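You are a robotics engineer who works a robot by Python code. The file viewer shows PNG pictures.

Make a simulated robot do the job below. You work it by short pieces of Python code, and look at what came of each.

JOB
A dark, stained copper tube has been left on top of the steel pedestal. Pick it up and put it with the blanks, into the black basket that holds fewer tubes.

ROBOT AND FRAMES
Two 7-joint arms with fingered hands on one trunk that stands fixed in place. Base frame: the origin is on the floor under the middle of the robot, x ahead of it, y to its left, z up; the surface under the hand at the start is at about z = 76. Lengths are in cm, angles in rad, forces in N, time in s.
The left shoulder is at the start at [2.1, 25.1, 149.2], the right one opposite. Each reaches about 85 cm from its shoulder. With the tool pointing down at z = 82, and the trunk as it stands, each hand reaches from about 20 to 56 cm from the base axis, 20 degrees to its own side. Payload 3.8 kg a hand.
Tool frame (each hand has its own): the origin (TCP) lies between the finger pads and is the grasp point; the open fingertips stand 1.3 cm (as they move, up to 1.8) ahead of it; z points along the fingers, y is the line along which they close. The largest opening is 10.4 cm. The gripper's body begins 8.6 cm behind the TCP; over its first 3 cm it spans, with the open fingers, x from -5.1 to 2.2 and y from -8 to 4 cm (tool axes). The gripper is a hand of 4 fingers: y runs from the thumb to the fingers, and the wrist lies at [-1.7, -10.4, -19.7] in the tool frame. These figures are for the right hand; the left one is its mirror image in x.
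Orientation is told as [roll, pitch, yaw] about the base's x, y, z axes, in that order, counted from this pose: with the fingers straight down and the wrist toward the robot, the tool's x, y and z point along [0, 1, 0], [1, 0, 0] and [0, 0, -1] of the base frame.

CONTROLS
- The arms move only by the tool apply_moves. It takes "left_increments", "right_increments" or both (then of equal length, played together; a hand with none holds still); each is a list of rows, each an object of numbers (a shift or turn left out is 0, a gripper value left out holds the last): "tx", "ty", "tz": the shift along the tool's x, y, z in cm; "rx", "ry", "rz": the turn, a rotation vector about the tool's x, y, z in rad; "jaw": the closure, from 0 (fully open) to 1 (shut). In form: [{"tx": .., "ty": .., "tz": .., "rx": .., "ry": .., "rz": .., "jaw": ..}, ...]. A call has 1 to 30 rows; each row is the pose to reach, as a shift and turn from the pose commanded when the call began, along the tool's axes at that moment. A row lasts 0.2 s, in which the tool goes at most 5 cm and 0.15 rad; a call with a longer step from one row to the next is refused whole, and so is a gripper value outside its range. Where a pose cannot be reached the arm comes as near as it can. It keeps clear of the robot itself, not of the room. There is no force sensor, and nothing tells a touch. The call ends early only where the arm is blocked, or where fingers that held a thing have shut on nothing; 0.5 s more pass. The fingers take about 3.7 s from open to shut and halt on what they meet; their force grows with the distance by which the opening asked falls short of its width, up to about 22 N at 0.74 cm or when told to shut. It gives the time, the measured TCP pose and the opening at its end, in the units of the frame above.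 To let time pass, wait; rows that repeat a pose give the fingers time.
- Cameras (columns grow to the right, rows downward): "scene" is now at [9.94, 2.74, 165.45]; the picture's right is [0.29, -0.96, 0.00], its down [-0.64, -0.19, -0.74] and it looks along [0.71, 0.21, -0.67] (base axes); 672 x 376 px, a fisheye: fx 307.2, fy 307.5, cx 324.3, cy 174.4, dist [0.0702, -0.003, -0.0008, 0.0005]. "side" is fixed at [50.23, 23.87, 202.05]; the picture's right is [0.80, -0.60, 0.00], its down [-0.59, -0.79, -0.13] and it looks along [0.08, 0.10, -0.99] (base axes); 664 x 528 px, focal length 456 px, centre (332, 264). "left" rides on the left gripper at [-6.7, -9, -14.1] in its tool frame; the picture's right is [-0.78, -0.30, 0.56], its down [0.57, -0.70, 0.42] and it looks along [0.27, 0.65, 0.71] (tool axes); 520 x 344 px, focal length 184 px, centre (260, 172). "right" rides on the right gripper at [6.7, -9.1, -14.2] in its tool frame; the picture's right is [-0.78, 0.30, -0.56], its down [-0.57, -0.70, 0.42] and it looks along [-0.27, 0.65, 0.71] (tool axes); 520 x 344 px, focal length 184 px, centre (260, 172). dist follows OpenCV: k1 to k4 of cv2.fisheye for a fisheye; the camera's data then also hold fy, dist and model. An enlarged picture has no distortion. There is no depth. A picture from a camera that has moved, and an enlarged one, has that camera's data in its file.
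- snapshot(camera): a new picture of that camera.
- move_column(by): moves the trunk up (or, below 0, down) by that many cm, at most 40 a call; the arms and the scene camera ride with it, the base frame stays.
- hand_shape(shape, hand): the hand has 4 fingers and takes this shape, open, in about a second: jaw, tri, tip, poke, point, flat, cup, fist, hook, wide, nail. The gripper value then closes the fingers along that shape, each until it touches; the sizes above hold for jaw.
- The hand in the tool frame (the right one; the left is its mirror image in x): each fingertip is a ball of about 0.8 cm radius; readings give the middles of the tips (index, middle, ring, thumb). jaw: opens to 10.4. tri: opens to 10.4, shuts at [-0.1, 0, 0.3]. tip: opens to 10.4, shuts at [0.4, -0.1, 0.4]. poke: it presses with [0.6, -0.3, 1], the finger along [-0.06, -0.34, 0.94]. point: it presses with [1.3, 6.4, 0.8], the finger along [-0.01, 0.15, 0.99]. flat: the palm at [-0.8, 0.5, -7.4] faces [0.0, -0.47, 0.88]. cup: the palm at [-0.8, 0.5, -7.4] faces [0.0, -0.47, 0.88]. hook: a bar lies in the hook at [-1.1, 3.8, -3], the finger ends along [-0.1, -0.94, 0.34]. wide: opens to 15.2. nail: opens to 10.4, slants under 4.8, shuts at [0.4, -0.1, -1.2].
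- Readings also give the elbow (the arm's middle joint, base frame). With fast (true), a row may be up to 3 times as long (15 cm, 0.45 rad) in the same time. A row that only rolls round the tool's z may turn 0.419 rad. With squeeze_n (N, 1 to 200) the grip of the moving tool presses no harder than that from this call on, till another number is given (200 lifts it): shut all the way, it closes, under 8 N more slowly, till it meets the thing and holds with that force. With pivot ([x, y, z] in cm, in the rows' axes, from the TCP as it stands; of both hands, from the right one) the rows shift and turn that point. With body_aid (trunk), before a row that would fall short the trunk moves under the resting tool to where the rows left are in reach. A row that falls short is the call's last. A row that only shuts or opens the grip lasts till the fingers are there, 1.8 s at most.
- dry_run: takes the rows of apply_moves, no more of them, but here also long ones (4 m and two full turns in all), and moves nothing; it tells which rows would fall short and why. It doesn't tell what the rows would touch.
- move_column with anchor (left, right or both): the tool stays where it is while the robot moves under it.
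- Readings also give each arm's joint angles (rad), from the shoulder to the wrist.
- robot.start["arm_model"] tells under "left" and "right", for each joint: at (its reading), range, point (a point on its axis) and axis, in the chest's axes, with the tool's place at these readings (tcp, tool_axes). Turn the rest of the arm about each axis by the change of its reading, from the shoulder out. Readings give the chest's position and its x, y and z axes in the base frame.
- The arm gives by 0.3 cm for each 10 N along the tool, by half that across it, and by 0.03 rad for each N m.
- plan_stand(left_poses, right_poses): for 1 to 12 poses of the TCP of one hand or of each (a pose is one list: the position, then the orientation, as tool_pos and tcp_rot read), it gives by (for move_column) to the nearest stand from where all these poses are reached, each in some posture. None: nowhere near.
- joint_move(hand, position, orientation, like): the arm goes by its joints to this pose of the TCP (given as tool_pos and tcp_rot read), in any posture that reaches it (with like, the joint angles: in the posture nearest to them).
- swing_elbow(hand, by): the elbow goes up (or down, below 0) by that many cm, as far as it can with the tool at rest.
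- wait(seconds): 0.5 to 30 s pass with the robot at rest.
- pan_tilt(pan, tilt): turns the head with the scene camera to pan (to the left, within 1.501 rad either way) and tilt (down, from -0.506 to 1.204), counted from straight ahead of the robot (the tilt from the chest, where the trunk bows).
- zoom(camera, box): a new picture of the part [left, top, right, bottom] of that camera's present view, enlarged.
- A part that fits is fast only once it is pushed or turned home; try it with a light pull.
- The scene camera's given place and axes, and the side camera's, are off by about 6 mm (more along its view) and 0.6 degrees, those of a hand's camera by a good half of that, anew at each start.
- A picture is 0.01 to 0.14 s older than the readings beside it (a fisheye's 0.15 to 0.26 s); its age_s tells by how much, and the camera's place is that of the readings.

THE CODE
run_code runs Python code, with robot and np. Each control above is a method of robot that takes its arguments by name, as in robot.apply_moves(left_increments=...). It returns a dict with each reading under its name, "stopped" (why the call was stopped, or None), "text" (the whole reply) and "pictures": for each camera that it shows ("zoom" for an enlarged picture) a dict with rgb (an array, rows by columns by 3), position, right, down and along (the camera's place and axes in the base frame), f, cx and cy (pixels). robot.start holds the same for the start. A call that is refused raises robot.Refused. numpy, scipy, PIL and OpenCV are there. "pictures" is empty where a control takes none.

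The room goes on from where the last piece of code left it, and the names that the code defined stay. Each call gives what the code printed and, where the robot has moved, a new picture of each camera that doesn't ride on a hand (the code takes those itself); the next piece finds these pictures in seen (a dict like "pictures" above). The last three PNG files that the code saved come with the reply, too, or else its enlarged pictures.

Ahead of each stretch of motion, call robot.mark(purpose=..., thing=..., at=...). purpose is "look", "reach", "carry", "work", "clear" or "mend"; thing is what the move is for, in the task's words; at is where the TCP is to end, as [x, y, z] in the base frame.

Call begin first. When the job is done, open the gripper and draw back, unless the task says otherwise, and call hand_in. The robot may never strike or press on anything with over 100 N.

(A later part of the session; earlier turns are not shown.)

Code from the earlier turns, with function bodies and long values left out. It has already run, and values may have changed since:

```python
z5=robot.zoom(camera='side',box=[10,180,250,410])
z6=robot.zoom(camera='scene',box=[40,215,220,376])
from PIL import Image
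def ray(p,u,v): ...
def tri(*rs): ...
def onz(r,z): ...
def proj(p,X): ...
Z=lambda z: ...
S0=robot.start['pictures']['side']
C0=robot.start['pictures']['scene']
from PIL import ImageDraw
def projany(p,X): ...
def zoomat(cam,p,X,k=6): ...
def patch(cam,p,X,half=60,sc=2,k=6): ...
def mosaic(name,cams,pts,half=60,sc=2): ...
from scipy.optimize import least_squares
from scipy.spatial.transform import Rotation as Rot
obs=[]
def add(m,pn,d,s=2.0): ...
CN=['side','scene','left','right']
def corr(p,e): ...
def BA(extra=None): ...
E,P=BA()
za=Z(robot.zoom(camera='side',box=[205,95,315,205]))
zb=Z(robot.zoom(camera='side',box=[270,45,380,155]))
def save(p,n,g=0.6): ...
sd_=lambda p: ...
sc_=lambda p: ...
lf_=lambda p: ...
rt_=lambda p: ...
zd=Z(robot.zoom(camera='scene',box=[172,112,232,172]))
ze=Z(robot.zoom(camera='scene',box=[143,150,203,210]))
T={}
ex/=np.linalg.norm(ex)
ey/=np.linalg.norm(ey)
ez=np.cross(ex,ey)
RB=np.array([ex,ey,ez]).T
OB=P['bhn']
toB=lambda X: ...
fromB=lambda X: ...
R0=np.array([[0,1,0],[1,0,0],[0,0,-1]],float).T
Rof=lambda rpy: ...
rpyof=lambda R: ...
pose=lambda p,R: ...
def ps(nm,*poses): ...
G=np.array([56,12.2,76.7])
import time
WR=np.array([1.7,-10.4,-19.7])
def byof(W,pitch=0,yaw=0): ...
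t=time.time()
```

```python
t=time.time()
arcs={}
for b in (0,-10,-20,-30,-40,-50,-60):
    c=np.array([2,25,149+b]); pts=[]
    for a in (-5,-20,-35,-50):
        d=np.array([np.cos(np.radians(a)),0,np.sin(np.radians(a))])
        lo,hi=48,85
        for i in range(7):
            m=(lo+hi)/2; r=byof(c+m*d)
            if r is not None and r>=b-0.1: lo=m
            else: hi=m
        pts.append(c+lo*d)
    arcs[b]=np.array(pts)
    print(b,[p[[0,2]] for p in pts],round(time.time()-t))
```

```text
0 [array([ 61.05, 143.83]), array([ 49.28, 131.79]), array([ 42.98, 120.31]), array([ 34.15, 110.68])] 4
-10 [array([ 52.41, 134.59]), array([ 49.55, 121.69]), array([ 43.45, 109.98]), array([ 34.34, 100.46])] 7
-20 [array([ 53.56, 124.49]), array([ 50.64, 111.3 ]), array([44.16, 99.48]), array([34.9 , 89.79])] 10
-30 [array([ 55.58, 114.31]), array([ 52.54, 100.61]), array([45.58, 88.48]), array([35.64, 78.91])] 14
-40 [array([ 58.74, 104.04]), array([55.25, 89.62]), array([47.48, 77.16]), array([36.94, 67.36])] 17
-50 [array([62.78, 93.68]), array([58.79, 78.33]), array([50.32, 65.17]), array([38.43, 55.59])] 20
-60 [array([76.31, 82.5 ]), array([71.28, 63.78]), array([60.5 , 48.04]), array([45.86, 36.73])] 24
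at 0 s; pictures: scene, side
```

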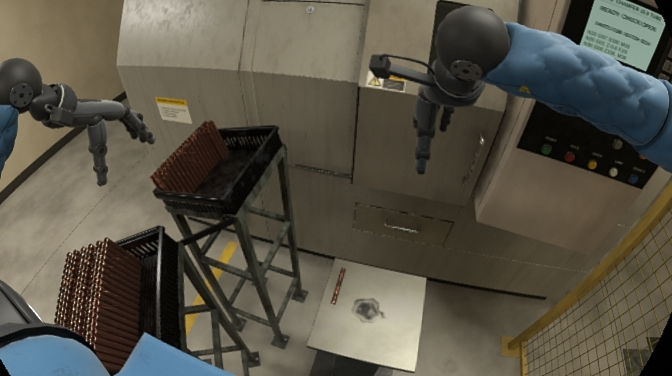

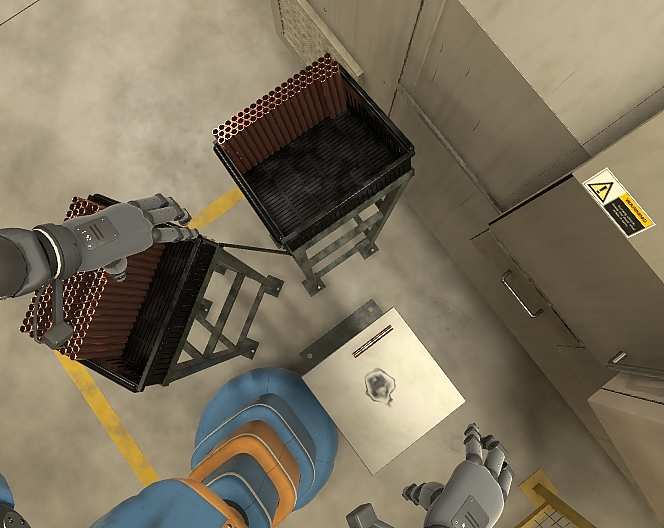

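```python
AM=robot.start['arm_model']
def fk(side,q,cp,cR):
    m=AM[side]; R=np.eye(3); t=np.zeros(3); pts=[]; axs=[]
    for i in range(7):
        p=np.array(m['point'][i]); a=np.array(m['axis'][i]); a=a/np.linalg.norm(a)
        pts.append(R@p+t); axs.append(R@a)
        Ri=Rot.from_rotvec(a*(q[i]-m['at'][i])).as_matrix()
        t=t+R@(p-Ri@p); R=R@Ri
    return cp+cR@(R@np.array(m['tcp'])+t), cR@R@np.array(m['tool_axes']).T, np.array([cp+cR@p for p in pts]), np.array([cR@a for a in axs])
def ik(side,q,p,R,cp,cR,n=60):
    q=np.array(q,float); rg=np.array(AM[side]['range'])
    for i in range(n):
        a,B,pts,axs=fk(side,q,cp,cR)
        e=np.r_[(p-a)/30,Rot.from_matrix(R@B.T).as_rotvec()]
        if np.linalg.norm(e)<1e-4: break
        J=np.vstack([np.cross(axs,a-pts).T/30,axs.T])
        dq=J.T@np.linalg.solve(J@J.T+1e-3*np.eye(6),e); dq*=min(1,.2/abs(dq).max())
        q=np.clip(q+dq,rg[:,0]+.03,rg[:,1]-.03)
    return q,np.linalg.norm(e)
st=robot.start
cp0=np.array(st['chest position']); cR0=np.array(st['chest axes']).T
print(fk('left',st['left_joint angles'],cp0,cR0)[:3])
print('fence post',onz(ray(sc_(C0),512,347),0),onz(ray(sd_(S0),535,487),0),'fence foot',onz(ray(sc_(C0),523,372),5),onz(ray(sd_(S0),505,520),5))
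r=robot.dry_run(left_increments=[{'tx':-20,'ty':10,'tz':0,'rz':-0.8},{'tx':-35,'ty':18,'tz':25,'rz':-1.57}],right_increments=[{'tx':-20,'ty':-5},{'tx':-30,'ty':-7}])
print(r)
```

```text
(array([ 34.83,  46.76, 137.34]), array([[ 0.,  1.,  0.],
       [ 1., -0.,  0.],
       [ 0.,  0., -1.]]), array([[  2.04,  18.16, 149.21],
       [  2.05,  25.06, 149.21],
       [  1.  ,  34.12, 145.98],
       [  1.07,  56.03, 139.85],
       [  9.35,  55.41, 145.36],
       [ 24.35,  48.39, 156.98],
       [ 27.67,  48.41, 152.59]]))
fence post [ 77.4  -86.09  -0.  ] [ 76.94 -83.91   0.  ] fence foot [ 61.67 -89.79   5.  ] [ 58.24 -83.66   5.  ]
{'stopped': None, 'text': 'every row is in reach\nleft fingertips at the last pose, as now bent (base frame): [[54.2, 17.8, 111.9], [51.9, 17.9, 111.8], [49.5, 17.9, 112.2], [53.0, 5.9, 112.1]]\nright fingertips at the last pose, as now bent (base frame): [[49.1, -29.9, 138.6], [49.2, -32.2, 138.5], [49.0, -34.6, 138.9], [37.2, -31.1, 138.8]]', 'every row is in reach': '', 'left fingertips at the last pose, as now bent (base frame)': [[54.2, 17.8, 111.9], [51.9, 17.9, 111.8], [49.5, 17.9, 112.2], [53.0, 5.9, 112.1]], 'right fingertips at the last pose, as now bent (base frame)': [[49.1, -29.9, 138.6], [49.2, -32.2, 138.5], [49.0, -34.6, 138.9], [37.2, -31.1, 138.8]], 'pictures': {}}
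at 0 s; pictures: scene, side
```

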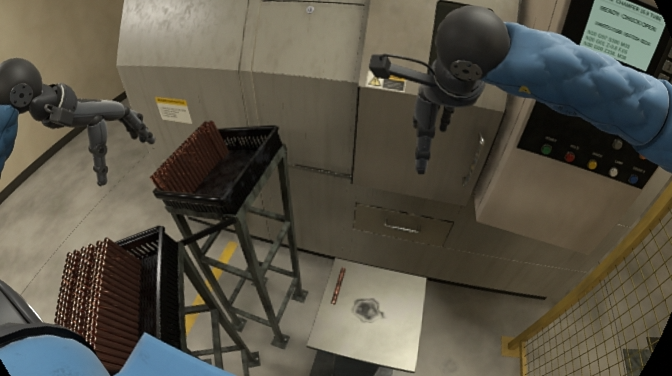

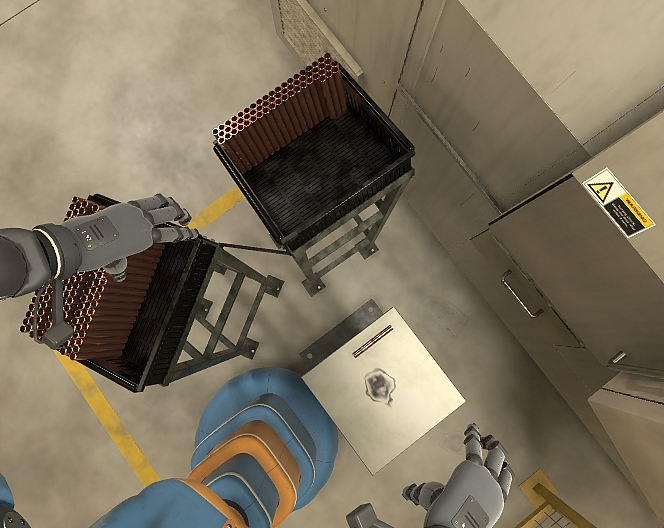

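```python
from scipy.spatial.transform import Slerp
def chest(b,pitch):
    x=np.interp(-b,[0,10,20,30,40],[0,.3,1.5,3.5,6.7])
    return cp0+[x,0,b],Rot.from_euler('y',np.radians(pitch)).as_matrix()
def segd(a,b,c,d):
    A=a+np.linspace(0,1,30)[:,None]*(b-a); B=c+np.linspace(0,1,30)[:,None]*(d-c)
    return np.linalg.norm(A[:,None]-B[None],axis=2).min()
rims=[(np.array([13,35,111.]),np.array([39.6,53.3,110.3])),(P['bhn'],T['lowrim near'][0]),(P['bhn'],P['bhf']),(np.array([52.5,40,103]),np.array([52.5,40,0]))]
def clear(pts): return np.array([min(segd(pts[1],pts[3],*r),segd(pts[3],pts[5],*r)) for r in rims])
def sim(q,keys,n=4):
    for (p1,R1,b1,t1),(p2,R2,b2,t2) in zip(keys[:-1],keys[1:]):
        sl=Slerp([0,1],Rot.from_matrix([R1,R2]))
        for k,s in enumerate(np.linspace(0,1,4*n+1)[1:]):
            c=chest(b1+(b2-b1)*s,t1+(t2-t1)*s); p=np.array(p1)*(1-s)+np.array(p2)*s
            q,e=ik('left',q,p,sl(s).as_matrix(),*c)
            if k%8==7:
                pts=fk('left',q,*c)[2]; print(p,'q',q,'e%.3f'%e,'elb',pts[3],'reach %.1f'%np.linalg.norm(pts[5]-pts[1]),clear(pts))
    return q
R90=Rof([0,0,np.pi/2]); Rpl=RB@R90
keys=[(st['left_tool_pos'],R0,0,0),([53,12.2,119],R90,0,0),([53,12.2,89],R90,-30,10),(G,R90,-30,10),([55,22,112],R90,-30,10),([59,42,118],R90,-30,10),(fromB([9,18.5,5]),Rpl,-30,10),(fromB([9,18.5,-7.1]),Rpl,-30,10)]
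sim(st['left_joint angles'],keys)
```

```text
[ 44.07  29.61 128.05] q [-0.89  2.4   0.68  2.2   1.17 -1.32  2.2 ] e0.000 elb [ 22.8   45.56 163.27] reach 33.5 [41.01 43.34 43.34 50.62]
[ 53.   12.2 119. ] q [-1.12  2.54  0.97  1.49  1.65 -1.58  2.85] e0.958 elb [ 27.86  41.4  159.93] reach 49.5 [41.   44.44 44.41 52.27]
[ 53.   12.2 104. ] q [-1.12  2.54  1.04  1.5   1.6  -1.65  2.86] e0.893 elb [ 29.6   41.31 142.67] reach 49.5 [26.13 29.14 29.14 36.29]
[53.  12.2 89. ] q [-1.12  2.54  1.11  1.56  1.55 -1.73  2.92] e0.795 elb [ 32.84  41.23 125.37] reach 48.2 [11.14 16.45 16.45 21.81]
[54.5  12.2  82.85] q [-1.12  2.54  1.01  1.5   1.53 -1.59  2.93] e0.950 elb [ 32.83  41.35 125.09] reach 49.5 [11.05 14.15 14.15 18.98]
[56.  12.2 76.7] q [-1.12  2.54  0.92  1.43  1.51 -1.47  2.95] e1.131 elb [ 32.81  41.48 124.85] reach 50.7 [10.97 11.82 11.82 16.26]
[55.5  17.1  94.35] q [-1.12  2.54  1.17  1.49  1.51 -1.81  2.72] e0.598 elb [ 32.84  41.17 125.53] reach 49.5 [11.2  16.69 16.69 22.64]
[ 55.  22. 112.] q [-0.94  2.54  1.26  1.45  1.61 -1.98  2.47] e0.347 elb [ 31.13  41.08 130.62] reach 50.4 [12.43 23.74 23.74 31.19]
[ 57.  32. 115.] q [-0.87  2.54  1.2   1.34  1.51 -1.98  2.17] e0.109 elb [ 30.34  41.14 132.16] reach 52.2 [12.77 24.82 24.82 32.62]
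[ 59.  42. 118.] q [-0.84  2.51  1.16  1.14  1.38 -1.94  1.86] e0.000 elb [ 29.67  41.77 132.62] reach 55.4 [12.82 25.08 25.08 33.49]
[ 60.27  51.18 115.36] q [-0.9   2.41  1.16  0.92  1.37 -1.76  1.6 ] e0.000 elb [ 28.75  44.6  130.24] reach 58.1 [12.02 22.6  22.6  31.58]
[ 61.53  60.37 112.73] q [-1.07  2.52  1.22  0.26  1.43 -1.58  1.13] e0.190 elb [ 32.26  41.46 127.01] reach 62.2 [11.53 20.73 20.76 29.37]
[ 61.7   58.93 106.85] q [-1.12  2.41  1.21  0.55  1.44 -1.52  1.32] e0.001 elb [ 30.64  44.58 125.03] reach 61.3 [10.59 17.21 17.78 26.44]
[ 61.86  57.49 100.98] q [-1.12  2.38  0.98  0.72  1.6  -1.38  1.47] e0.001 elb [ 30.01  45.59 124.22] reach 60.1 [10.23 12.8  14.09 22.49]
at 0 s; pictures: none, as the robot has not moved
```

```python
def elbow_at(S,W,phi):
    u=W-S; d=np.linalg.norm(u); u/=d; l1,l2=32.4,29.9
    a=(l1**2-l2**2+d*d)/(2*d); r=np.sqrt(max(l1**2-a*a,0))
    dn=np.array([0,0,-1.]); dn=dn-u*(dn@u); dn/=np.linalg.norm(dn); out=np.cross(u,dn)
    return S+a*u+r*(np.cos(phi)*dn+np.sin(phi)*out)
def iksw(p,R,c,phi,q0):
    S=c[0]+c[1]@np.array(AM['left']['point'][1]); W=p+R@WR; El=elbow_at(S,W,phi)
    def f(q):
        a,B,pts,_=fk('left',q,*c); return np.r_[a-p,30*Rot.from_matrix(R@B.T).as_rotvec(),.2*(pts[3]-El)]
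    s=least_squares(f,q0); return s.x,np.linalg.norm(s.fun[:6])
c=chest(-30,10)
for nm,p,R,c in (('pre',np.array([53,12.2,119]),R90,chest(0,0)),('grasp',G,R90,c),('grasp-90',G,Rof([0,0,-np.pi/2]),c),('mid',np.array([57,25,116]),R90,c),('place',fromB([9,18.5,-7.1]),Rpl,c)):
    print(nm); q=np.array([.8,0,.3,.8,1.8,-1,1.])
    for ph in (0,30,60,90,120,150):
        q,e=iksw(p,R,c,np.radians(ph),q); pts=fk('left',q,*c)[2]
        print(ph,q,'e%.2f'%e,pts[3],clear(pts))
```

```text
pre
0 [ 0.79 -0.32 -0.31  1.13 -0.7  -2.15  1.67] e0.00 [ 25.48  13.99 129.86] [30.48 41.7  41.7  45.88]
30 [ 0.92 -0.09 -0.73  1.13 -0.07 -2.26  2.  ] e0.00 [ 28.82  20.21 131.73] [29.63 37.12 37.12 42.16]
60 [ 1.14  0.06 -1.18  1.13  0.59 -2.18  2.35] e0.00 [ 31.91  24.44 136.8 ] [32.43 36.19 36.19 42.52]
90 [ 1.4   0.11 -1.65  1.13  1.13 -1.97  2.57] e0.00 [ 33.93  25.56 143.71] [37.09 39.74 39.74 46.61]
120 [ 1.66  0.02 -2.12  1.13  1.58 -1.68  2.63] e0.01 [ 34.33  23.28 150.61] [40.06 44.61 44.61 50.76]
150 [ 1.85 -0.16 -2.56  1.13  2.02 -1.4   2.57] e0.01 [ 33.02  18.2  155.66] [41.   47.56 47.56 52.3 ]
grasp
0 [ 0.87 -0.3  -0.34  0.88 -0.61 -1.89  1.9 ] e0.01 [27.35 14.65 97.43] [12.93 37.87 37.87 33.74]
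30 [ 0.99 -0.12 -0.79  0.88 -0.05 -1.96  2.13] e0.01 [30.12 19.18 98.74] [11.83 33.67 33.67 30.  ]
60 [ 1.17 -0.01 -1.26  0.88  0.5  -1.91  2.37] e0.01 [ 33.12  22.01 102.3 ] [11.29 28.7  28.7  26.41]
90 [ 1.38  0.01 -1.74  0.88  1.02 -1.75  2.54] e0.01 [ 35.56  22.4  107.16] [11.69 25.57 25.57 24.78]
120 [ 1.58 -0.08 -2.21  0.88  1.49 -1.53  2.61] e0.01 [ 36.79  20.25 112.02] [12.76 26.09 26.09 26.75]
150 [ 1.72 -0.24 -2.67  0.88  1.97 -1.31  2.58] e0.01 [ 36.47  16.13 115.57] [13.81 29.94 29.94 30.77]
grasp-90
0 [ 0.84 -0.03 -0.03  1.03  3.79  1.64  1.68] e0.00 [27.83 24.01 95.51] [10.3  24.39 24.39 17.1 ]
30 [ 0.91  0.21 -0.51  1.03  4.24  1.44  1.85] e0.00 [28.79 30.31 97.07] [ 8.07 22.71 22.71 15.46]
60 [ 1.08  0.39 -1.02  1.03  4.67  1.18  1.92] e0.00 [ 30.85  34.86 101.33] [ 6.64 19.78 19.78 13.69]
90 [ 1.34  0.45 -1.59  1.03  5.16  0.92  1.86] e0.00 [ 33.45  36.43 107.15] [ 7.32 16.42 16.42 12.61]
120 [ 1.6   0.38 -2.16  1.03  5.78  0.73  1.62] e0.00 [ 35.88  34.6  112.96] [ 9.37 14.65 14.65 12.82]
150 [ 1.77  0.19 -2.67  1.03  6.54  0.7   1.21] e0.00 [ 37.5   29.88 117.19] [11.48 16.09 16.09 14.83]
mid
0 [ 1.45 -0.2  -0.06  1.26 -1.04 -2.39  0.93] e0.00 [ 36.61  18.53 112.67] [13.15 27.   27.   28.41]
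30 [ 1.53  0.09 -0.49  1.26 -0.29 -2.59  1.35] e0.00 [ 37.6   26.44 114.7 ] [11.8  20.95 20.95 23.3 ]
60 [ 1.73  0.31 -0.96  1.26  0.62 -2.54  1.93] e0.00 [ 37.02  32.49 120.24] [11.53 19.26 19.26 24.36]
90 [ 2.03  0.41 -1.5   1.26  1.25 -2.28  2.21] e0.00 [ 35.03  35.07 127.78] [12.59 23.85 23.85 30.66]
120 [ 2.34  0.35 -2.05  1.26  1.69 -1.96  2.25] e0.00 [ 32.17  33.49 135.31] [13.99 30.06 30.06 37.06]
150 [ 2.56  0.15 -2.54  1.26  2.08 -1.66  2.15] e0.00 [ 29.2   28.18 140.82] [14.72 34.35 34.35 40.63]
place
0 [ 1.42  0.45  0.14  0.72 -0.34 -1.75  0.97] e0.00 [ 33.89  39.39 112.72] [ 7.83  8.25  8.77 16.65]
30 [ 1.45  0.62 -0.37  0.72  0.19 -1.77  1.16] e0.00 [ 32.01  42.96 113.82] [ 5.32  9.3  10.44 18.26]
60 [ 1.59  0.76 -0.95  0.72  0.7  -1.69  1.33] e0.00 [ 30.53  45.52 116.78] [ 6.35 10.68 12.13 20.18]
90 [ 1.82  0.81 -1.61  0.72  1.2  -1.53  1.44] e0.00 [ 29.84  46.36 120.8 ] [ 9.02 11.97 13.42 21.7 ]
120 [ 2.05  0.75 -2.26  0.72  1.68 -1.35  1.47] e0.00 [ 30.12  45.29 124.82] [10.44 12.92 14.16 22.59]
150 [ 2.18  0.6  -2.83  0.72  2.19 -1.17  1.4 ] e0.00 [ 31.29  42.58 127.76] [11.58 13.42 14.38 22.92]
at 0 s; pictures: none, as the robot has not moved
```

```python
cur=dict(st)
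def upd(r):
    global cur
    cur=dict(cur); cur.update({k:v for k,v in r.items() if k!='pictures'}); print(r['text']); return r
def now(h): return np.array(cur[h+'_tool_pos']),Rof(cur[h+'_tcp_rot'])
def rows(h,poses,jaws=None):
    p0,Rc=now(h); out=[]
    for i,(p,R) in enumerate(poses):
        t=Rc.T@(np.array(p)-p0); rv=Rot.from_matrix(Rc.T@R).as_rotvec()
        d=dict(zip(('tx','ty','tz','rx','ry','rz'),map(float,np.r_[t,rv])))
        if jaws is not None and jaws[i] is not None: d['jaw']=float(jaws[i])
        out.append(d)
    return out
def ease(n): s=np.arange(1,n+1)/n; return s*s*(3-2*s)
def bez(cp,s):
    cp=np.array(cp,float)
    while len(cp)>1: cp=cp[:-1]*(1-s)+cp[1:]*s
    return cp[0]
def path(h,ctrl,R,n):
    p0,Rc=now(h); sl=Slerp([0,1],Rot.from_matrix([Rc,R]))
    return [(bez([p0]+list(ctrl),s),sl(min(s,1)).as_matrix()) for s in ease(n)]
pl=path('left',[[50,28,134],[55,12.2,116]],R90,18)
pr=path('right',[[46,-27,138.7]],R0,18)
print(robot.dry_run(left_increments=rows('left',pl),right_increments=rows('right',pr))['text'])
o,d=ray(sd_(Z(z5)),325,486)
for z in (107,108,109,110,111,112): X=onz((o,d),z); print(X,np.linalg.norm(X-[39.55,53.32,110.24]))
```

```text
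every row is in reach
left fingertips at the last pose, as now bent (base frame): [[56.2, 18.0, 115.9], [53.9, 18.1, 115.8], [51.5, 18.1, 116.2], [55.0, 6.1, 116.0]]
right fingertips at the last pose, as now bent (base frame): [[51.6, -26.0, 138.6], [51.7, -28.3, 138.5], [51.6, -30.7, 138.9], [39.7, -27.2, 138.8]]
[ 10.88  35.36 107.  ] 33.98762811830404
[ 11.29  35.24 108.  ] 33.62299390216241
[ 11.71  35.12 109.  ] 33.29004773883012
[ 12.12  34.99 110.  ] 32.98974906898119
[ 12.54  34.87 111.  ] 32.72299672229182
[ 12.95  34.75 112.  ] 32.49061696877909
at 0 s; pictures: scene, side
```

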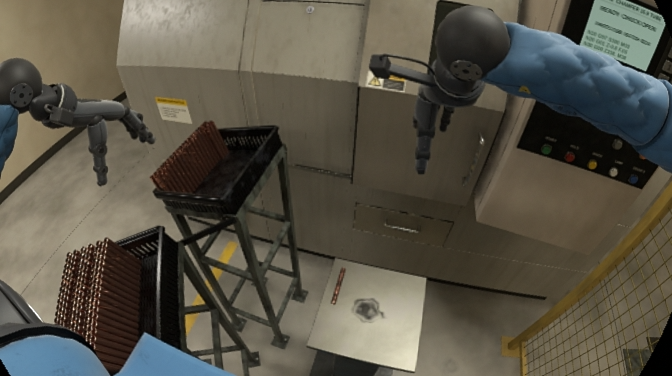

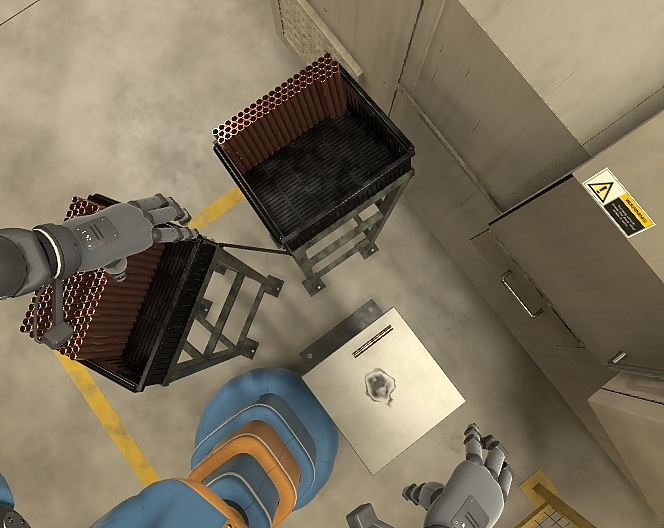

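```python
robot.mark(purpose='reach',thing='dark, stained copper tube',at=[55.6,12.2,76.7])
upd(robot.hand_shape(shape='tri',hand='left'))
pl=path('left',[[50,28,134],[55,12.2,116]],R90,18)
pr=path('right',[[46,-27,138.7]],R0,18)
upd(robot.apply_moves(left_increments=rows('left',pl,list(.55*ease(18))),right_increments=rows('right',pr)))
p1_left=robot.snapshot(camera='left')['pictures']['left']; cur1=dict(cur)
Image.fromarray(p1_left['rgb']).resize((1040,688),Image.LANCZOS).save('left1.png')
```

```text
time: 0.9
left_tool_pos: [35.12, 47.01, 137.14]
left_tcp_rot: [0.0, 0.001, -0.001]
left_opening: 10.36
left_shape: tri
left_fingertips: [[-1.2, 6.01, 0.31], [1.11, 5.97, 0.43], [2.96, -0.88, -4.79], [0.03, -6.04, 0.09]]
left_joint angles: [-0.311, 1.213, 0.853, 2.208, 1.326, -1.583, 0.353]
left_elbow: [1.21, 55.88, 139.85]
right_tool_pos: [50.47, -0.94, 138.64]
right_tcp_rot: [-0.002, 0.003, -0.002]
right_opening: 10.38
right_shape: jaw
right_fingertips: [[1.24, 5.86, 0.26], [-1.08, 5.96, 0.43], [-3.5, 5.94, -0.06], [-0.01, -6.04, 0.12]]
right_joint angles: [1.777, 0.304, -1.522, 1.738, -2.0, 1.559, -1.714]
right_elbow: [32.99, -31.82, 155.48]
trunk travel left (down, up): [-64.2, 11.4]
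chest position: [0.38, 0.2, 149.13]
chest axes: [[1.0, 0.0, -0.005], [0.0, 1.0, -0.0014], [0.005, 0.0014, 1.0]]
head pan, tilt: [0.29, 0.731]
time: 4.3
left_tool_pos: [49.64, 24.63, 127.61]
left_tcp_rot: [-0.005, -0.004, 0.976]
left_opening: 6.46
left_shape: tri
left_fingertips: [[-1.08, 3.99, 0.41], [1.05, 4.09, 0.41], [3.01, -0.72, -5.4], [-0.02, -4.21, 0.38]]
left_joint angles: [-1.155, 2.55, 0.986, 1.909, 1.264, -1.536, 2.272]
left_elbow: [28.49, 40.94, 159.22]
left hand out of reach, approached as far as the arm can: row 11 (row 11: joint 1, 2 at its end (1 is at the shoulder); short by 2.0 cm and 0.07 rad)
right_tool_pos: [47.32, -18.6, 138.84]
right_tcp_rot: [-0.001, 0.003, -0.002]
right_opening: 10.38
right_shape: jaw
right_fingertips: [[1.24, 5.86, 0.26], [-1.08, 5.96, 0.43], [-3.54, 5.93, -0.09], [-0.01, -6.04, 0.12]]
right_joint angles: [1.772, 0.85, -1.489, 2.101, -1.955, 1.501, -1.888]
right_elbow: [25.15, -47.07, 154.36]
left joints allow a turn about the tool's z of: [1.571, 0.0]
right joints allow a turn about the tool's z of: [5.411, -0.698]
trunk travel left (down, up): [-64.2, 11.4]
chest position: [0.48, -0.11, 149.23]
chest axes: [[1.0, -0.0001, -0.0054], [0.0001, 1.0, 0.0], [0.0054, 0.0, 1.0]]
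head pan, tilt: [0.29, 0.731]
at 4 s; pictures: scene, side, left1.png
```

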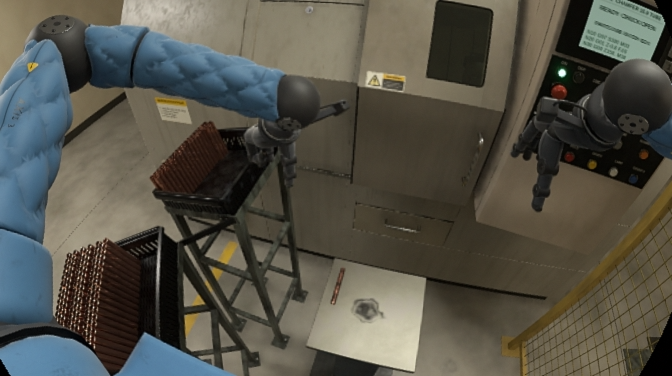

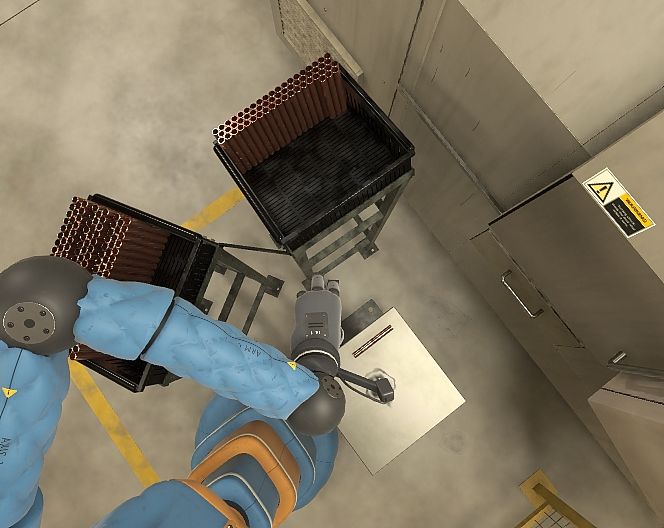

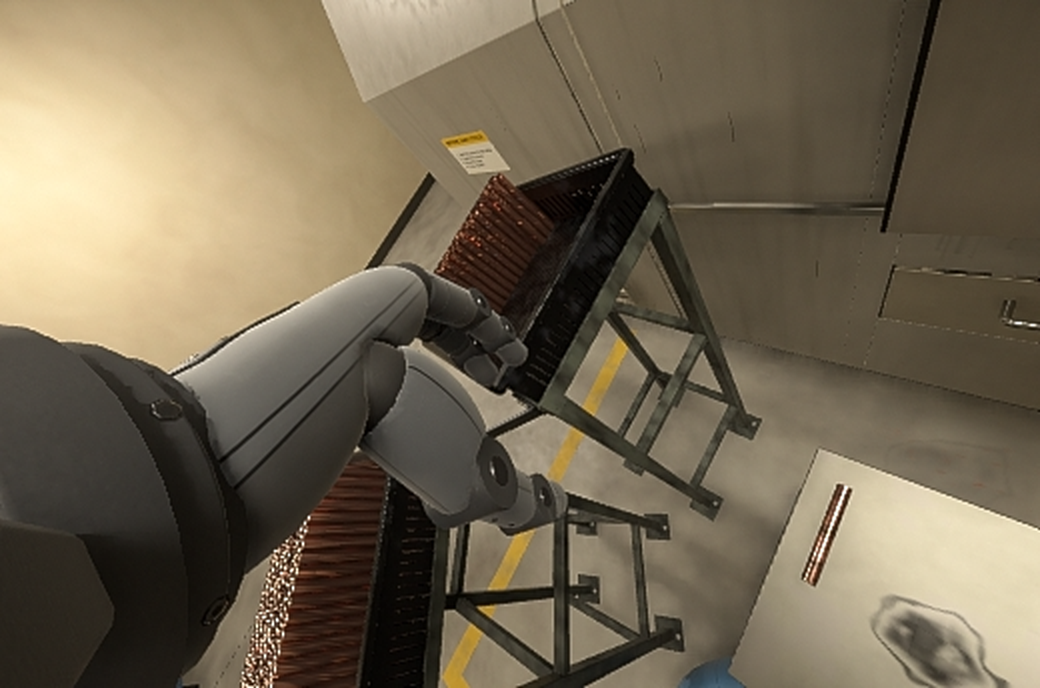

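```python
def chestnow(): return np.array(cur['chest position']),np.array(cur['chest axes']).T
qa=np.array(cur['left_joint angles'])
for tgt in ([54,12.2,120],):
  for ph in (100,120):
    qb,e=iksw(np.array(tgt),R90,chestnow(),np.radians(ph),[1.5,.1,-1.8,1,1.3,-1.8,2.6]); print(tgt,ph,qb,e)
    for s in np.linspace(0,1,11):
        a,B,pts,_=fk('left',qa+(qb-qa)*s,*chestnow()); print('  ',a,B[:,2],pts[3],pts[5])
def mosaic1(name,cam,p,pts,half=60,sc=2,k=6,nc=4):
    n=2*half*sc; M=Image.new('RGB',(n*nc,n*((len(pts)+nc-1)//nc))); out={}
    for ii,(pn,X) in enumerate(pts.items()):
        i,j=divmod(ii,nc)
        try: im,q=patch(cam,p,X,half,sc,k)
        except Exception as e: print(pn,e); continue
        q['cx']+=j*n;q['cy']+=i*n; out[pn,cam]=q
        M.paste(im,(j*n,i*n)); d=ImageDraw.Draw(M); d.text((j*n+3,i*n+3),pn,fill=(0,255,255)); d.rectangle((j*n,i*n,j*n+n,i*n+n),outline=(0,0,255))
    M.save(name); return out
m4=mosaic1('m4.png','left',p1_left,{k:P[k] for k in ('FL','NL','tf','tn','b1','b2','b3','b4','bhf')})
```

```text
[54, 12.2, 120] 100 [ 1.51  0.09 -1.8   1.09  1.28 -1.88  2.57] 0.005092711389479287
   [ 49.41  24.32 127.89] [ 0.01 -0.   -1.  ] [ 28.57  40.67 159.15] [ 41.99  16.62 147.49]
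   [ 49.77  42.98 133.51] [ 0.12  0.1  -0.99] [ 21.45  47.41 162.06] [ 44.2   31.09 151.56]
   [ 43.56  57.47 134.73] [ 0.15  0.11 -0.98] [ 13.78  52.66 160.9 ] [ 41.56  44.86 153.04]
   [ 35.71  65.07 129.74] [ 0.15  0.02 -0.99] [  7.73  55.95 155.93] [ 36.95  55.04 149.64]
   [ 30.79  64.91 120.57] [ 0.14 -0.15 -0.98] [  5.01  56.98 148.53] [ 34.08  59.55 141.98]
   [ 30.68  58.07 111.27] [ 0.11 -0.35 -0.93] [  6.42  55.68 140.8 ] [ 35.25  57.6  133.11]
   [ 34.33  47.08 105.33] [ 0.03 -0.5  -0.86] [ 11.5   52.18 134.92] [ 40.16  49.87 126.69]
   [ 39.44  35.01 103.97] [-0.09 -0.56 -0.82] [ 18.79  46.81 132.49] [ 46.41  38.18 124.94]
   [ 44.41  24.49 106.5 ] [-0.19 -0.48 -0.86] [ 26.26  40.07 134.12] [ 51.23  24.91 127.74]
   [ 49.11  16.92 111.85] [-0.18 -0.28 -0.94] [ 31.92  32.51 139.29] [ 53.12  12.28 133.31]
   [ 54.   12.2 120. ] [ 0. -0. -1.] [ 34.4   24.67 146.6 ] [ 52.3    1.76 139.65]
[54, 12.2, 120] 120 [ 1.67  0.02 -2.11  1.09  1.58 -1.69  2.59] 0.005424173947776432
   [ 49.41  24.32 127.89] [ 0.01 -0.   -1.  ] [ 28.57  40.67 159.15] [ 41.99  16.62 147.49]
   [ 49.13  43.43 132.95] [ 0.1   0.08 -0.99] [ 21.12  47.6  162.2 ] [ 44.09  31.83 151.34]
   [ 42.34  57.52 133.15] [ 0.13  0.05 -0.99] [ 13.17  52.94 160.8 ] [ 40.99  46.06 152.26]
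   [ 34.58  63.72 126.96] [ 0.15 -0.09 -0.98] [  7.16  56.16 155.35] [ 36.1   55.95 147.83]
   [ 30.49  61.44 117.17] [ 0.16 -0.29 -0.94] [  4.96  56.95 147.52] [ 33.58  59.29 139.17]
   [ 31.28  52.4  108.39] [ 0.13 -0.5  -0.86] [  7.24  55.25 139.76] [ 35.52  55.62 130.06]
   [ 35.07  39.92 103.78] [ 0.03 -0.64 -0.76] [ 13.24  51.28 134.48] [ 40.92  46.24 124.37]
   [ 39.33  27.71 103.63] [-0.12 -0.67 -0.73] [ 21.08  45.48 133.24] [ 46.88  33.7  123.77]
   [ 43.25  18.62 106.47] [-0.24 -0.56 -0.79] [ 28.44  38.42 136.32] [ 50.89  20.84 127.33]
   [ 47.84  13.73 111.52] [-0.22 -0.31 -0.92] [ 33.29  30.7  142.82] [ 52.38   9.88 133.03]
   [ 54.   12.2 120. ] [ 0. -0. -1.] [ 34.42  22.89 150.95] [ 52.3    1.76 139.65]
at 4 s; pictures: m4.png
```

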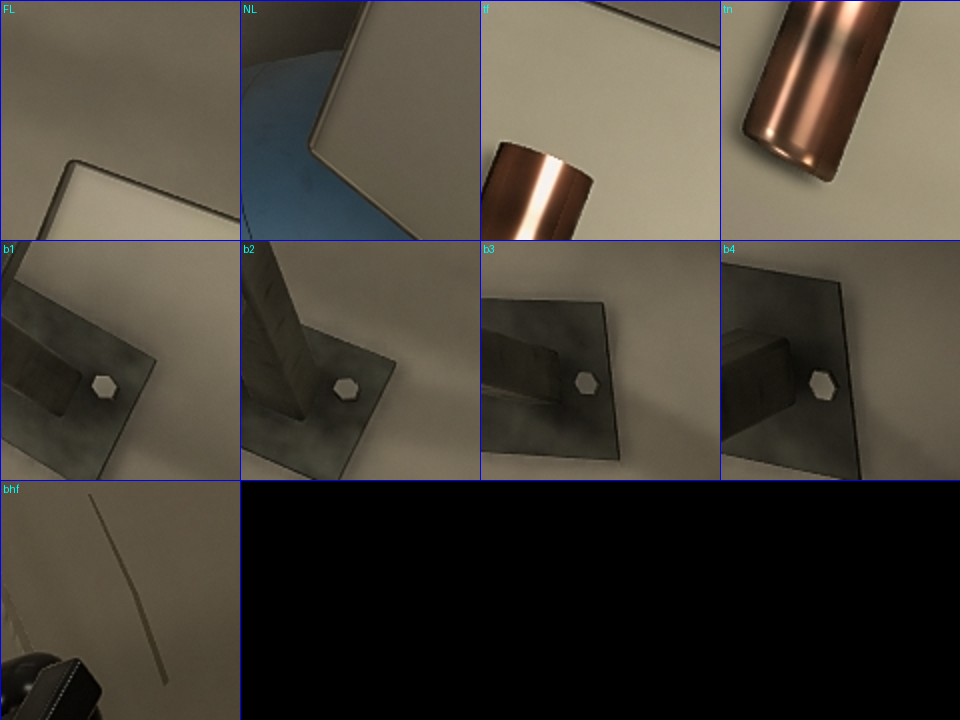

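```python
tgt=[55,12.2,126]
qb,e=iksw(np.array(tgt),R90,chestnow(),np.radians(115),[1.5,.1,-1.8,1,1.3,-1.8,2.6]); print(qb,e)
robot.mark(purpose='reach',thing='dark, stained copper tube',at=tgt)
try:
    upd(robot.joint_move(hand='left',position=tgt,orientation=[0,0,float(np.pi/2)],like=[float(a) for a in qb]))
except robot.Refused as e: print('refused',e)
```

```text
[ 1.73  0.05 -1.99  1.08  1.54 -1.82  2.53] 0.005219691942550701
time: 12.5
left_tool_pos: [55.12, 12.25, 125.9]
left_tcp_rot: [-0.001, 0.004, 1.574]
left_opening: 6.46
left_shape: tri
left_fingertips: [[-1.08, 3.99, 0.41], [1.05, 4.09, 0.41], [3.01, -0.72, -5.4], [-0.02, -4.21, 0.38]]
left_joint angles: [1.693, 0.07, -1.908, 1.103, 1.475, -1.874, 2.545]
left_elbow: [33.99, 24.49, 152.12]
right_tool_pos: [47.55, -18.58, 138.89]
right_tcp_rot: [-0.001, 0.003, -0.002]
right_opening: 10.38
right_shape: jaw
right_fingertips: [[1.24, 5.86, 0.26], [-1.08, 5.96, 0.43], [-3.54, 5.93, -0.09], [-0.01, -6.04, 0.12]]
right_joint angles: [1.775, 0.85, -1.487, 2.1, -1.951, 1.503, -1.89]
right_elbow: [24.93, -47.31, 154.13]
trunk travel left (down, up): [-64.2, 11.4]
chest position: [0.56, -0.09, 149.04]
chest axes: [[1.0, 0.0, -0.006], [0.0, 1.0, 0.0007], [0.006, -0.0007, 1.0]]
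head pan, tilt: [0.29, 0.731]
at 13 s; pictures: scene, side
```

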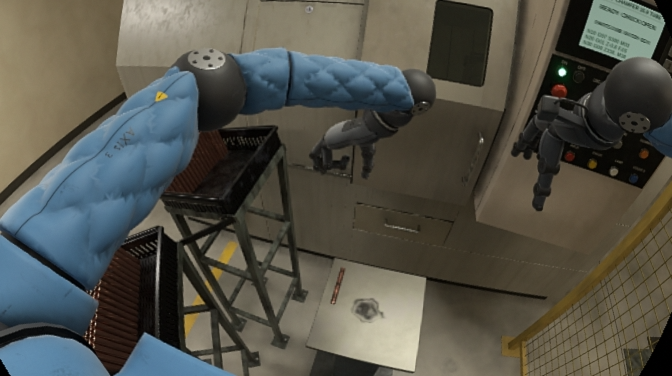

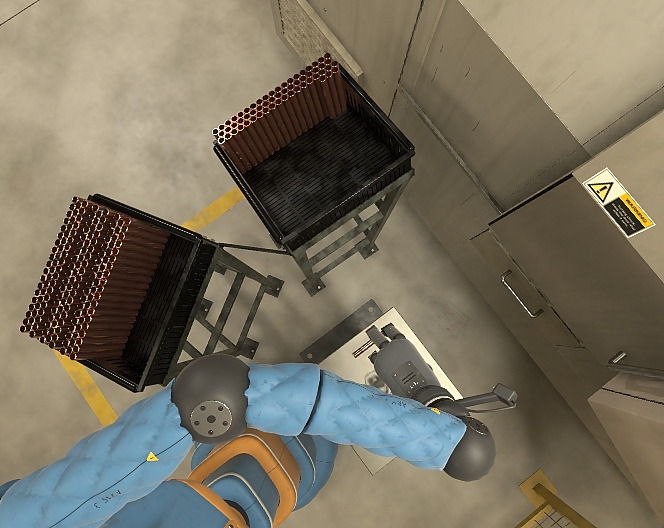

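```python
p2_left=robot.snapshot(camera='left')['pictures']['left']; cur2=dict(cur); S2=seen['side']
m5=mosaic1('m5.png','left',p2_left,{k:P[k] for k in ('FL','NL','tf','tn','b1','b2','b3','bhf')})
robot.mark(purpose='reach',thing='dark, stained copper tube',at=[55.6,12.2,76.7])
upd(robot.move_column(by=-27))
p3_left=robot.snapshot(camera='left')['pictures']['left']; cur3=dict(cur)
Image.fromarray(p3_left['rgb']).resize((1040,688),Image.LANCZOS).save('left3.png')
m6=mosaic1('m6.png','left',p3_left,{k:P[k] for k in ('FL','NL','tf','tn','b1','b2','b3','bhf')},half=120,sc=1)
```

```text
time: 16.4
left_tool_pos: [54.88, 12.23, 99.05]
left_tcp_rot: [-0.002, 0.004, 1.574]
left_opening: 6.46
left_shape: tri
left_fingertips: [[-1.08, 3.99, 0.41], [1.05, 4.09, 0.41], [3.01, -0.72, -5.4], [-0.02, -4.21, 0.38]]
left_joint angles: [1.676, 0.155, -1.714, 1.278, 1.339, -2.019, 2.642]
left_elbow: [37.14, 27.32, 122.55]
right_tool_pos: [47.31, -18.51, 111.95]
right_tcp_rot: [-0.001, 0.003, -0.002]
right_opening: 10.38
right_shape: jaw
right_fingertips: [[1.24, 5.86, 0.26], [-1.08, 5.96, 0.43], [-3.54, 5.93, -0.09], [-0.01, -6.04, 0.12]]
right_joint angles: [1.648, 0.852, -1.223, 2.208, -2.0, 1.682, -1.883]
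right_elbow: [28.34, -47.31, 123.27]
trunk travel left (down, up): [-37.2, 38.4]
chest position: [3.36, -0.12, 122.16]
chest axes: [[0.9967, 0.0001, -0.0815], [0.0, 1.0, 0.0007], [0.0815, -0.0007, 0.9967]]
head pan, tilt: [0.29, 0.731]
at 16 s; pictures: scene, side, m5.png, left3.png, m6.png
```

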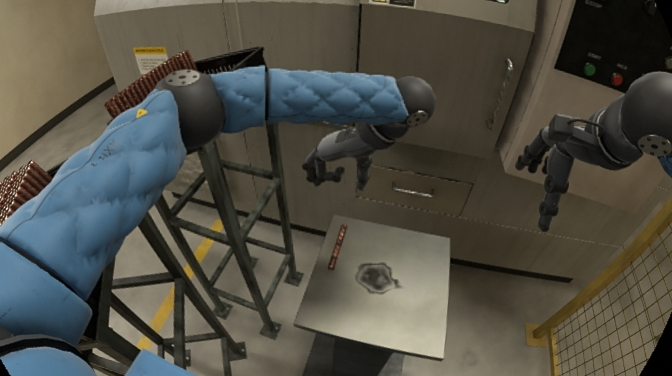

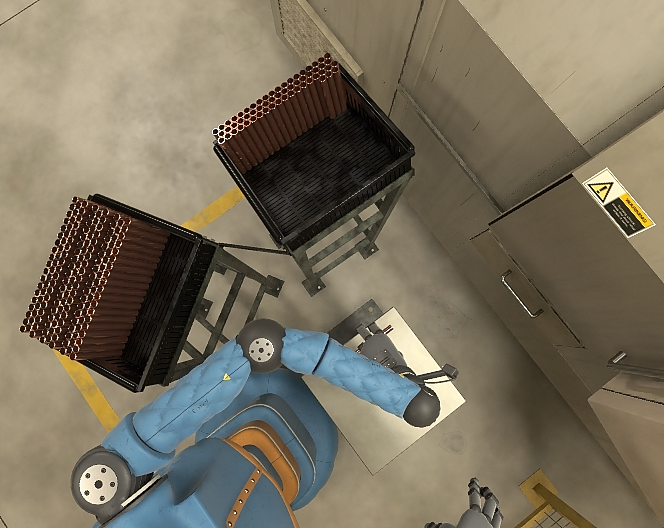

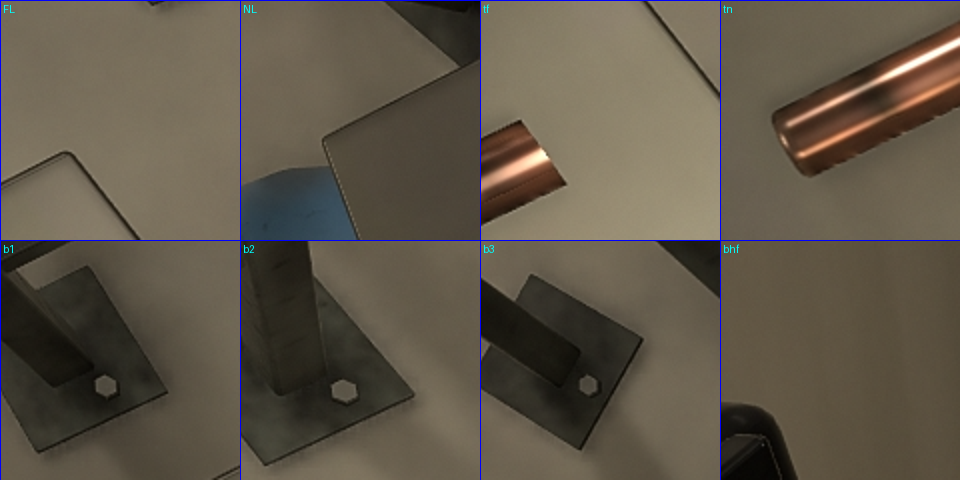

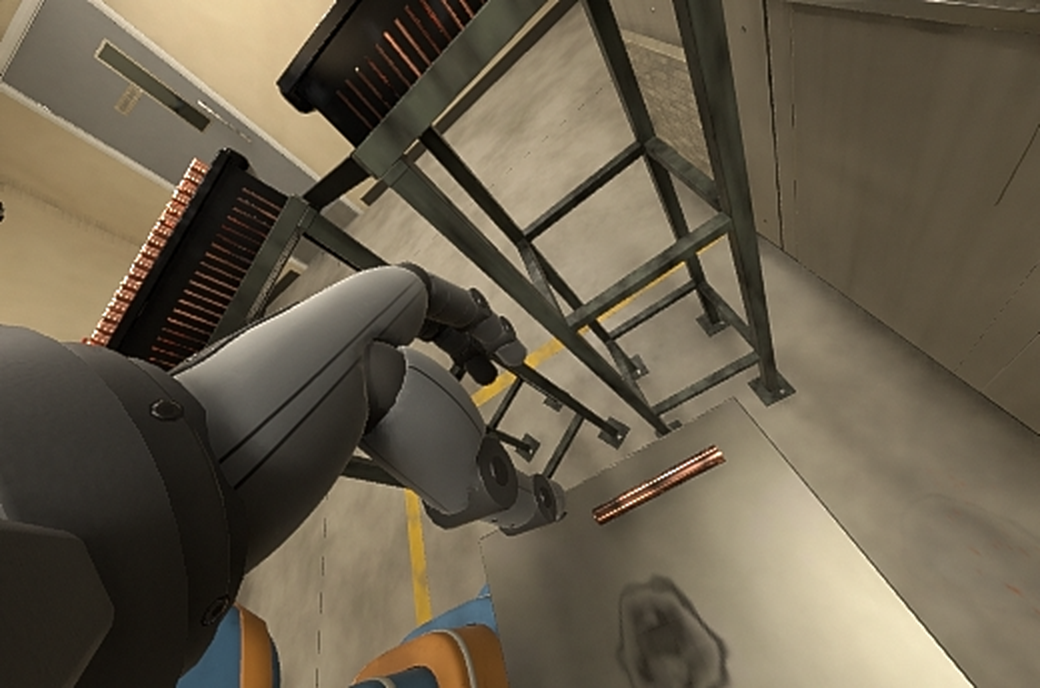

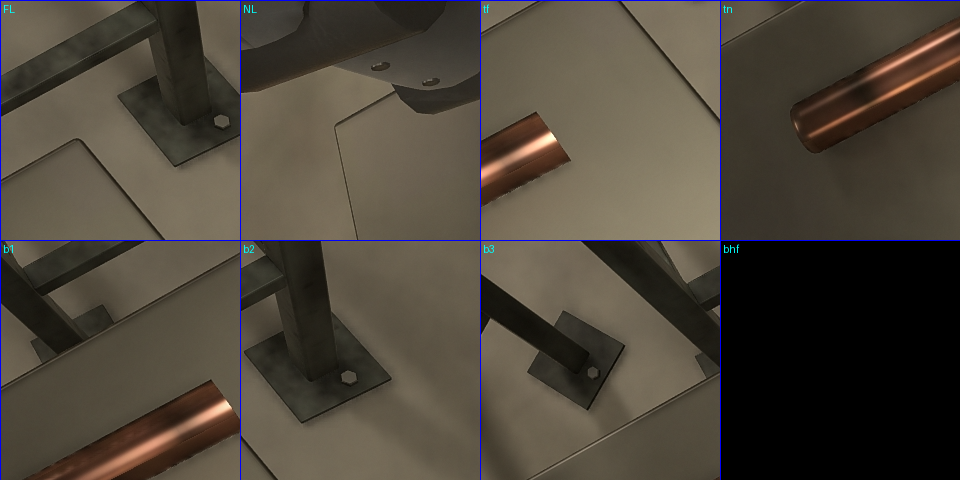

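```python
def add1(m,c,d,s=2.0):
    for pn,uv in d.items(): obs.append((pn,c,m[pn,c],uv[0],uv[1],s))
add1(m4,'left',dict(FL=(73,159),NL=(309,151),tf=(546,162),tn=(787,158),b1=(104,387),b2=(346,389),b3=(587,383),b4=(822,385)))
add1(m5,'left',dict(FL=(68,150),NL=(321,138),tf=(544,152),tn=(790,147),b1=(106,386),b2=(344,391),b3=(588,385)))
add1(m6,'left',dict(FL=(79,137),NL=(333,125),tf=(554,136),tn=(803,130),b2=(349,377),b3=(593,372)),1.5)
def key(o): return (o[1],)+tuple(np.round(o[2]['position'],0))
def BA2(verbose=True):
    names=sorted({o[0] for o in obs}); ks=sorted({key(o) for o in obs if o[1]!='side'}); nk=len(ks)
    X0=np.array([tri(*[ray(o[2],o[3],o[4]) for o in obs if o[0]==n])[0] for n in names])
    kid=[ks.index(key(o)) if o[1]!='side' else None for o in obs]
    def res(x):
        E=x[:24].reshape(4,6); D=x[24:24+6*nk].reshape(-1,6); P=dict(zip(names,x[24+6*nk:].reshape(-1,3))); r=[]; cache={}
        for (pn,c,p,u,v,s),k in zip(obs,kid):
            if k not in cache: cache[k]=corr(p,E[CN.index(c)]+(D[k] if k is not None else 0))
            q=cache[k]; d=P[pn]-q['position']; z=d@q['along']
            r+=[(p['cx']+p['f']*(d@q['right'])/z-u)/s,(p['cy']+p['f']*(d@q['down'])/z-v)/s]
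        for i in range(4): r+=list(E[i]/((1 if i<2 else .6)*np.array([.5,.5,.8,.009,.009,.009])))
        r+=list((D/np.array([.12,.12,.12,.003,.003,.003])).ravel())
        zs=np.array([P[n][2] for n in('FL','FR','NL','NR')]); r+=list((zs-zs.mean())/.05)
        r+=[(P[n][2]-zs.mean()-.8)/.06 for n in('tf','tn')]
        zb=np.array([P[n][2] for n in('b1','b2','b3','b4')]); r+=list((zb-zb.mean())/.05); r.append((zb.mean()-1.2)/.4)
        return np.array(r)
    s=least_squares(res,np.r_[np.zeros(24+6*nk),X0.ravel()],x_scale='jac')
    sd=np.sqrt(np.diag(np.linalg.inv(s.jac.T@s.jac)))
    E=dict(zip(CN,s.x[:24].reshape(4,6))); P=dict(zip(names,s.x[24+6*nk:].reshape(-1,3))); D=dict(zip(ks,s.x[24:24+6*nk].reshape(-1,6)))
    print('rms',np.sqrt(np.mean(s.fun**2)),'max',abs(s.fun).max())
    for c in CN: print(c,E[c][:3],np.degrees(E[c][3:]))
    for k in ks: print(k[0],np.array(k[1:]),D[k][:3],np.degrees(D[k][3:]))
    for n,d in zip(names,sd[24+6*nk:].reshape(-1,3)): print(n,P[n],d)
    return E,P,D
E2,P2,D2=BA2()
pd_=path('left',[[55.4,12.2,76.7]],R90,10)
print(robot.dry_run(left_increments=rows('left',pd_))['text'])
```

```text
rms 0.3950208847733212 max 1.4948055041529467
side [-0.22  0.46 -0.03] [-0.22  0.19  0.12]
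scene [-0.55 -0.18 -0.86] [0.19 0.04 0.21]
left [ 0.41 -0.17 -0.72] [ 0.15 -0.11 -0.41]
right [-0.37  0.14 -0.27] [-0.11 -0.06 -0.25]
left [ 26.  40. 151.] [-0.02  0.01  0.02] [-0.03  0.03 -0.02]
left [ 50.  14. 142.] [ 0.07 -0.02 -0.06] [0.03 0.04 0.01]
left [ 62.   3. 113.] [-0.02  0.02 -0.03] [ 0.01 -0.03 -0.1 ]
left [ 62.   3. 140.] [ 0.04 -0.04  0.02] [ 0.04 -0.07 -0.01]
right [ 41.   6. 153.] [-0.06  0.02 -0.02] [-0.03 -0.02 -0.08]
scene [ 10.   3. 165.] [-0.03 -0.01 -0.02] [0.02 0.   0.02]
FL [65.89 16.01 75.77] [0.16 0.16 0.24]
FR [ 65.87 -15.75  75.77] [0.21 0.22 0.25]
NL [34.12 15.97 75.78] [0.17 0.18 0.24]
NR [ 34.15 -15.75  75.79] [0.22 0.22 0.25]
b1 [54.29 37.98  1.24] [0.25 0.26 0.36]
b2 [83.29 37.02  1.25] [0.28 0.26 0.37]
b3 [39.39 48.31  1.25] [0.25 0.27 0.36]
b4 [14.78 33.12  1.25] [0.27 0.29 0.37]
bhf [ 83.58  40.21 113.43] [0.17 0.15 0.25]
bhn [ 51.21  41.3  112.3 ] [0.13 0.12 0.26]
tf [61.99 12.09 76.63] [0.16 0.16 0.24]
tn [48.93 12.07 76.59] [0.16 0.16 0.24]
every row is in reach
left fingertips at the last pose, as now bent (base frame): [[56.5, 16.3, 76.3], [54.4, 16.4, 76.3], [52.5, 11.5, 82.1], [55.5, 8.1, 76.3]]
at 16 s; pictures: scene, side
```

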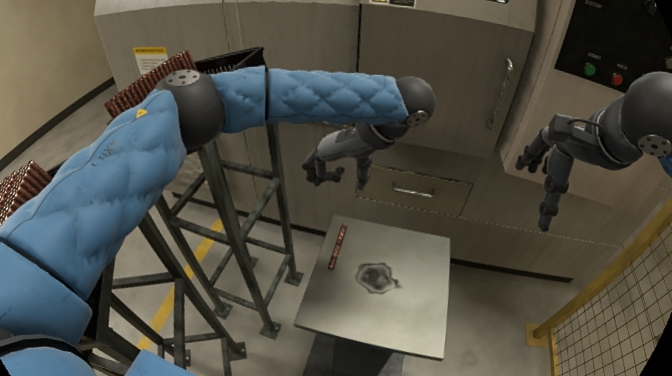

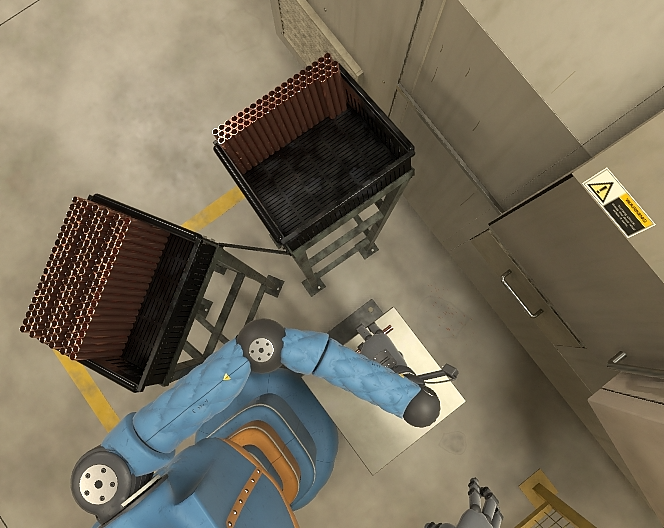

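```python
def tips(h='left'):
    p,R=now(h); return [p+R@np.array(t) for t in cur[h+'_fingertips']]
def ball(d,q,X,r=.8,col=(0,255,0)):
    v=X-q['position']; v/=np.linalg.norm(v); a=np.cross(v,[1,0,0.1]); a/=np.linalg.norm(a); b=np.cross(v,a)
    for t in np.linspace(0,2*np.pi,60): d.point(tuple(proj(q,X+r*(np.cos(t)*a+np.sin(t)*b))),fill=col)
def over(name,z,cam,Xs,g=.6,sc=1.5):
    q=corr(z,E2[cam]); im=Image.fromarray((255*(z['rgb']/255.)**g).astype(np.uint8)); im=im.resize((int(im.width*sc),int(im.height*sc)),Image.BICUBIC)
    for k in('f','cx','cy'): q[k]=q[k]*sc
    d=ImageDraw.Draw(im)
    for X in Xs: ball(d,q,np.array(X,float))
    im.save(name); return q
over('o1.png',zoomat('left',p3_left,now('left')[0],2.8),'left',tips(),sc=2)
C3=seen['scene']
over('o2.png',zoomat('scene',C3,now('left')[0],7),'scene',tips())
m7=mosaic1('m7.png','scene',C3,{k:P2[k] for k in ('FL','NL','FR','NR','tf','tn','b1','b2')})
```

```text
at 16 s; pictures: o1.png, o2.png, m7.png
```

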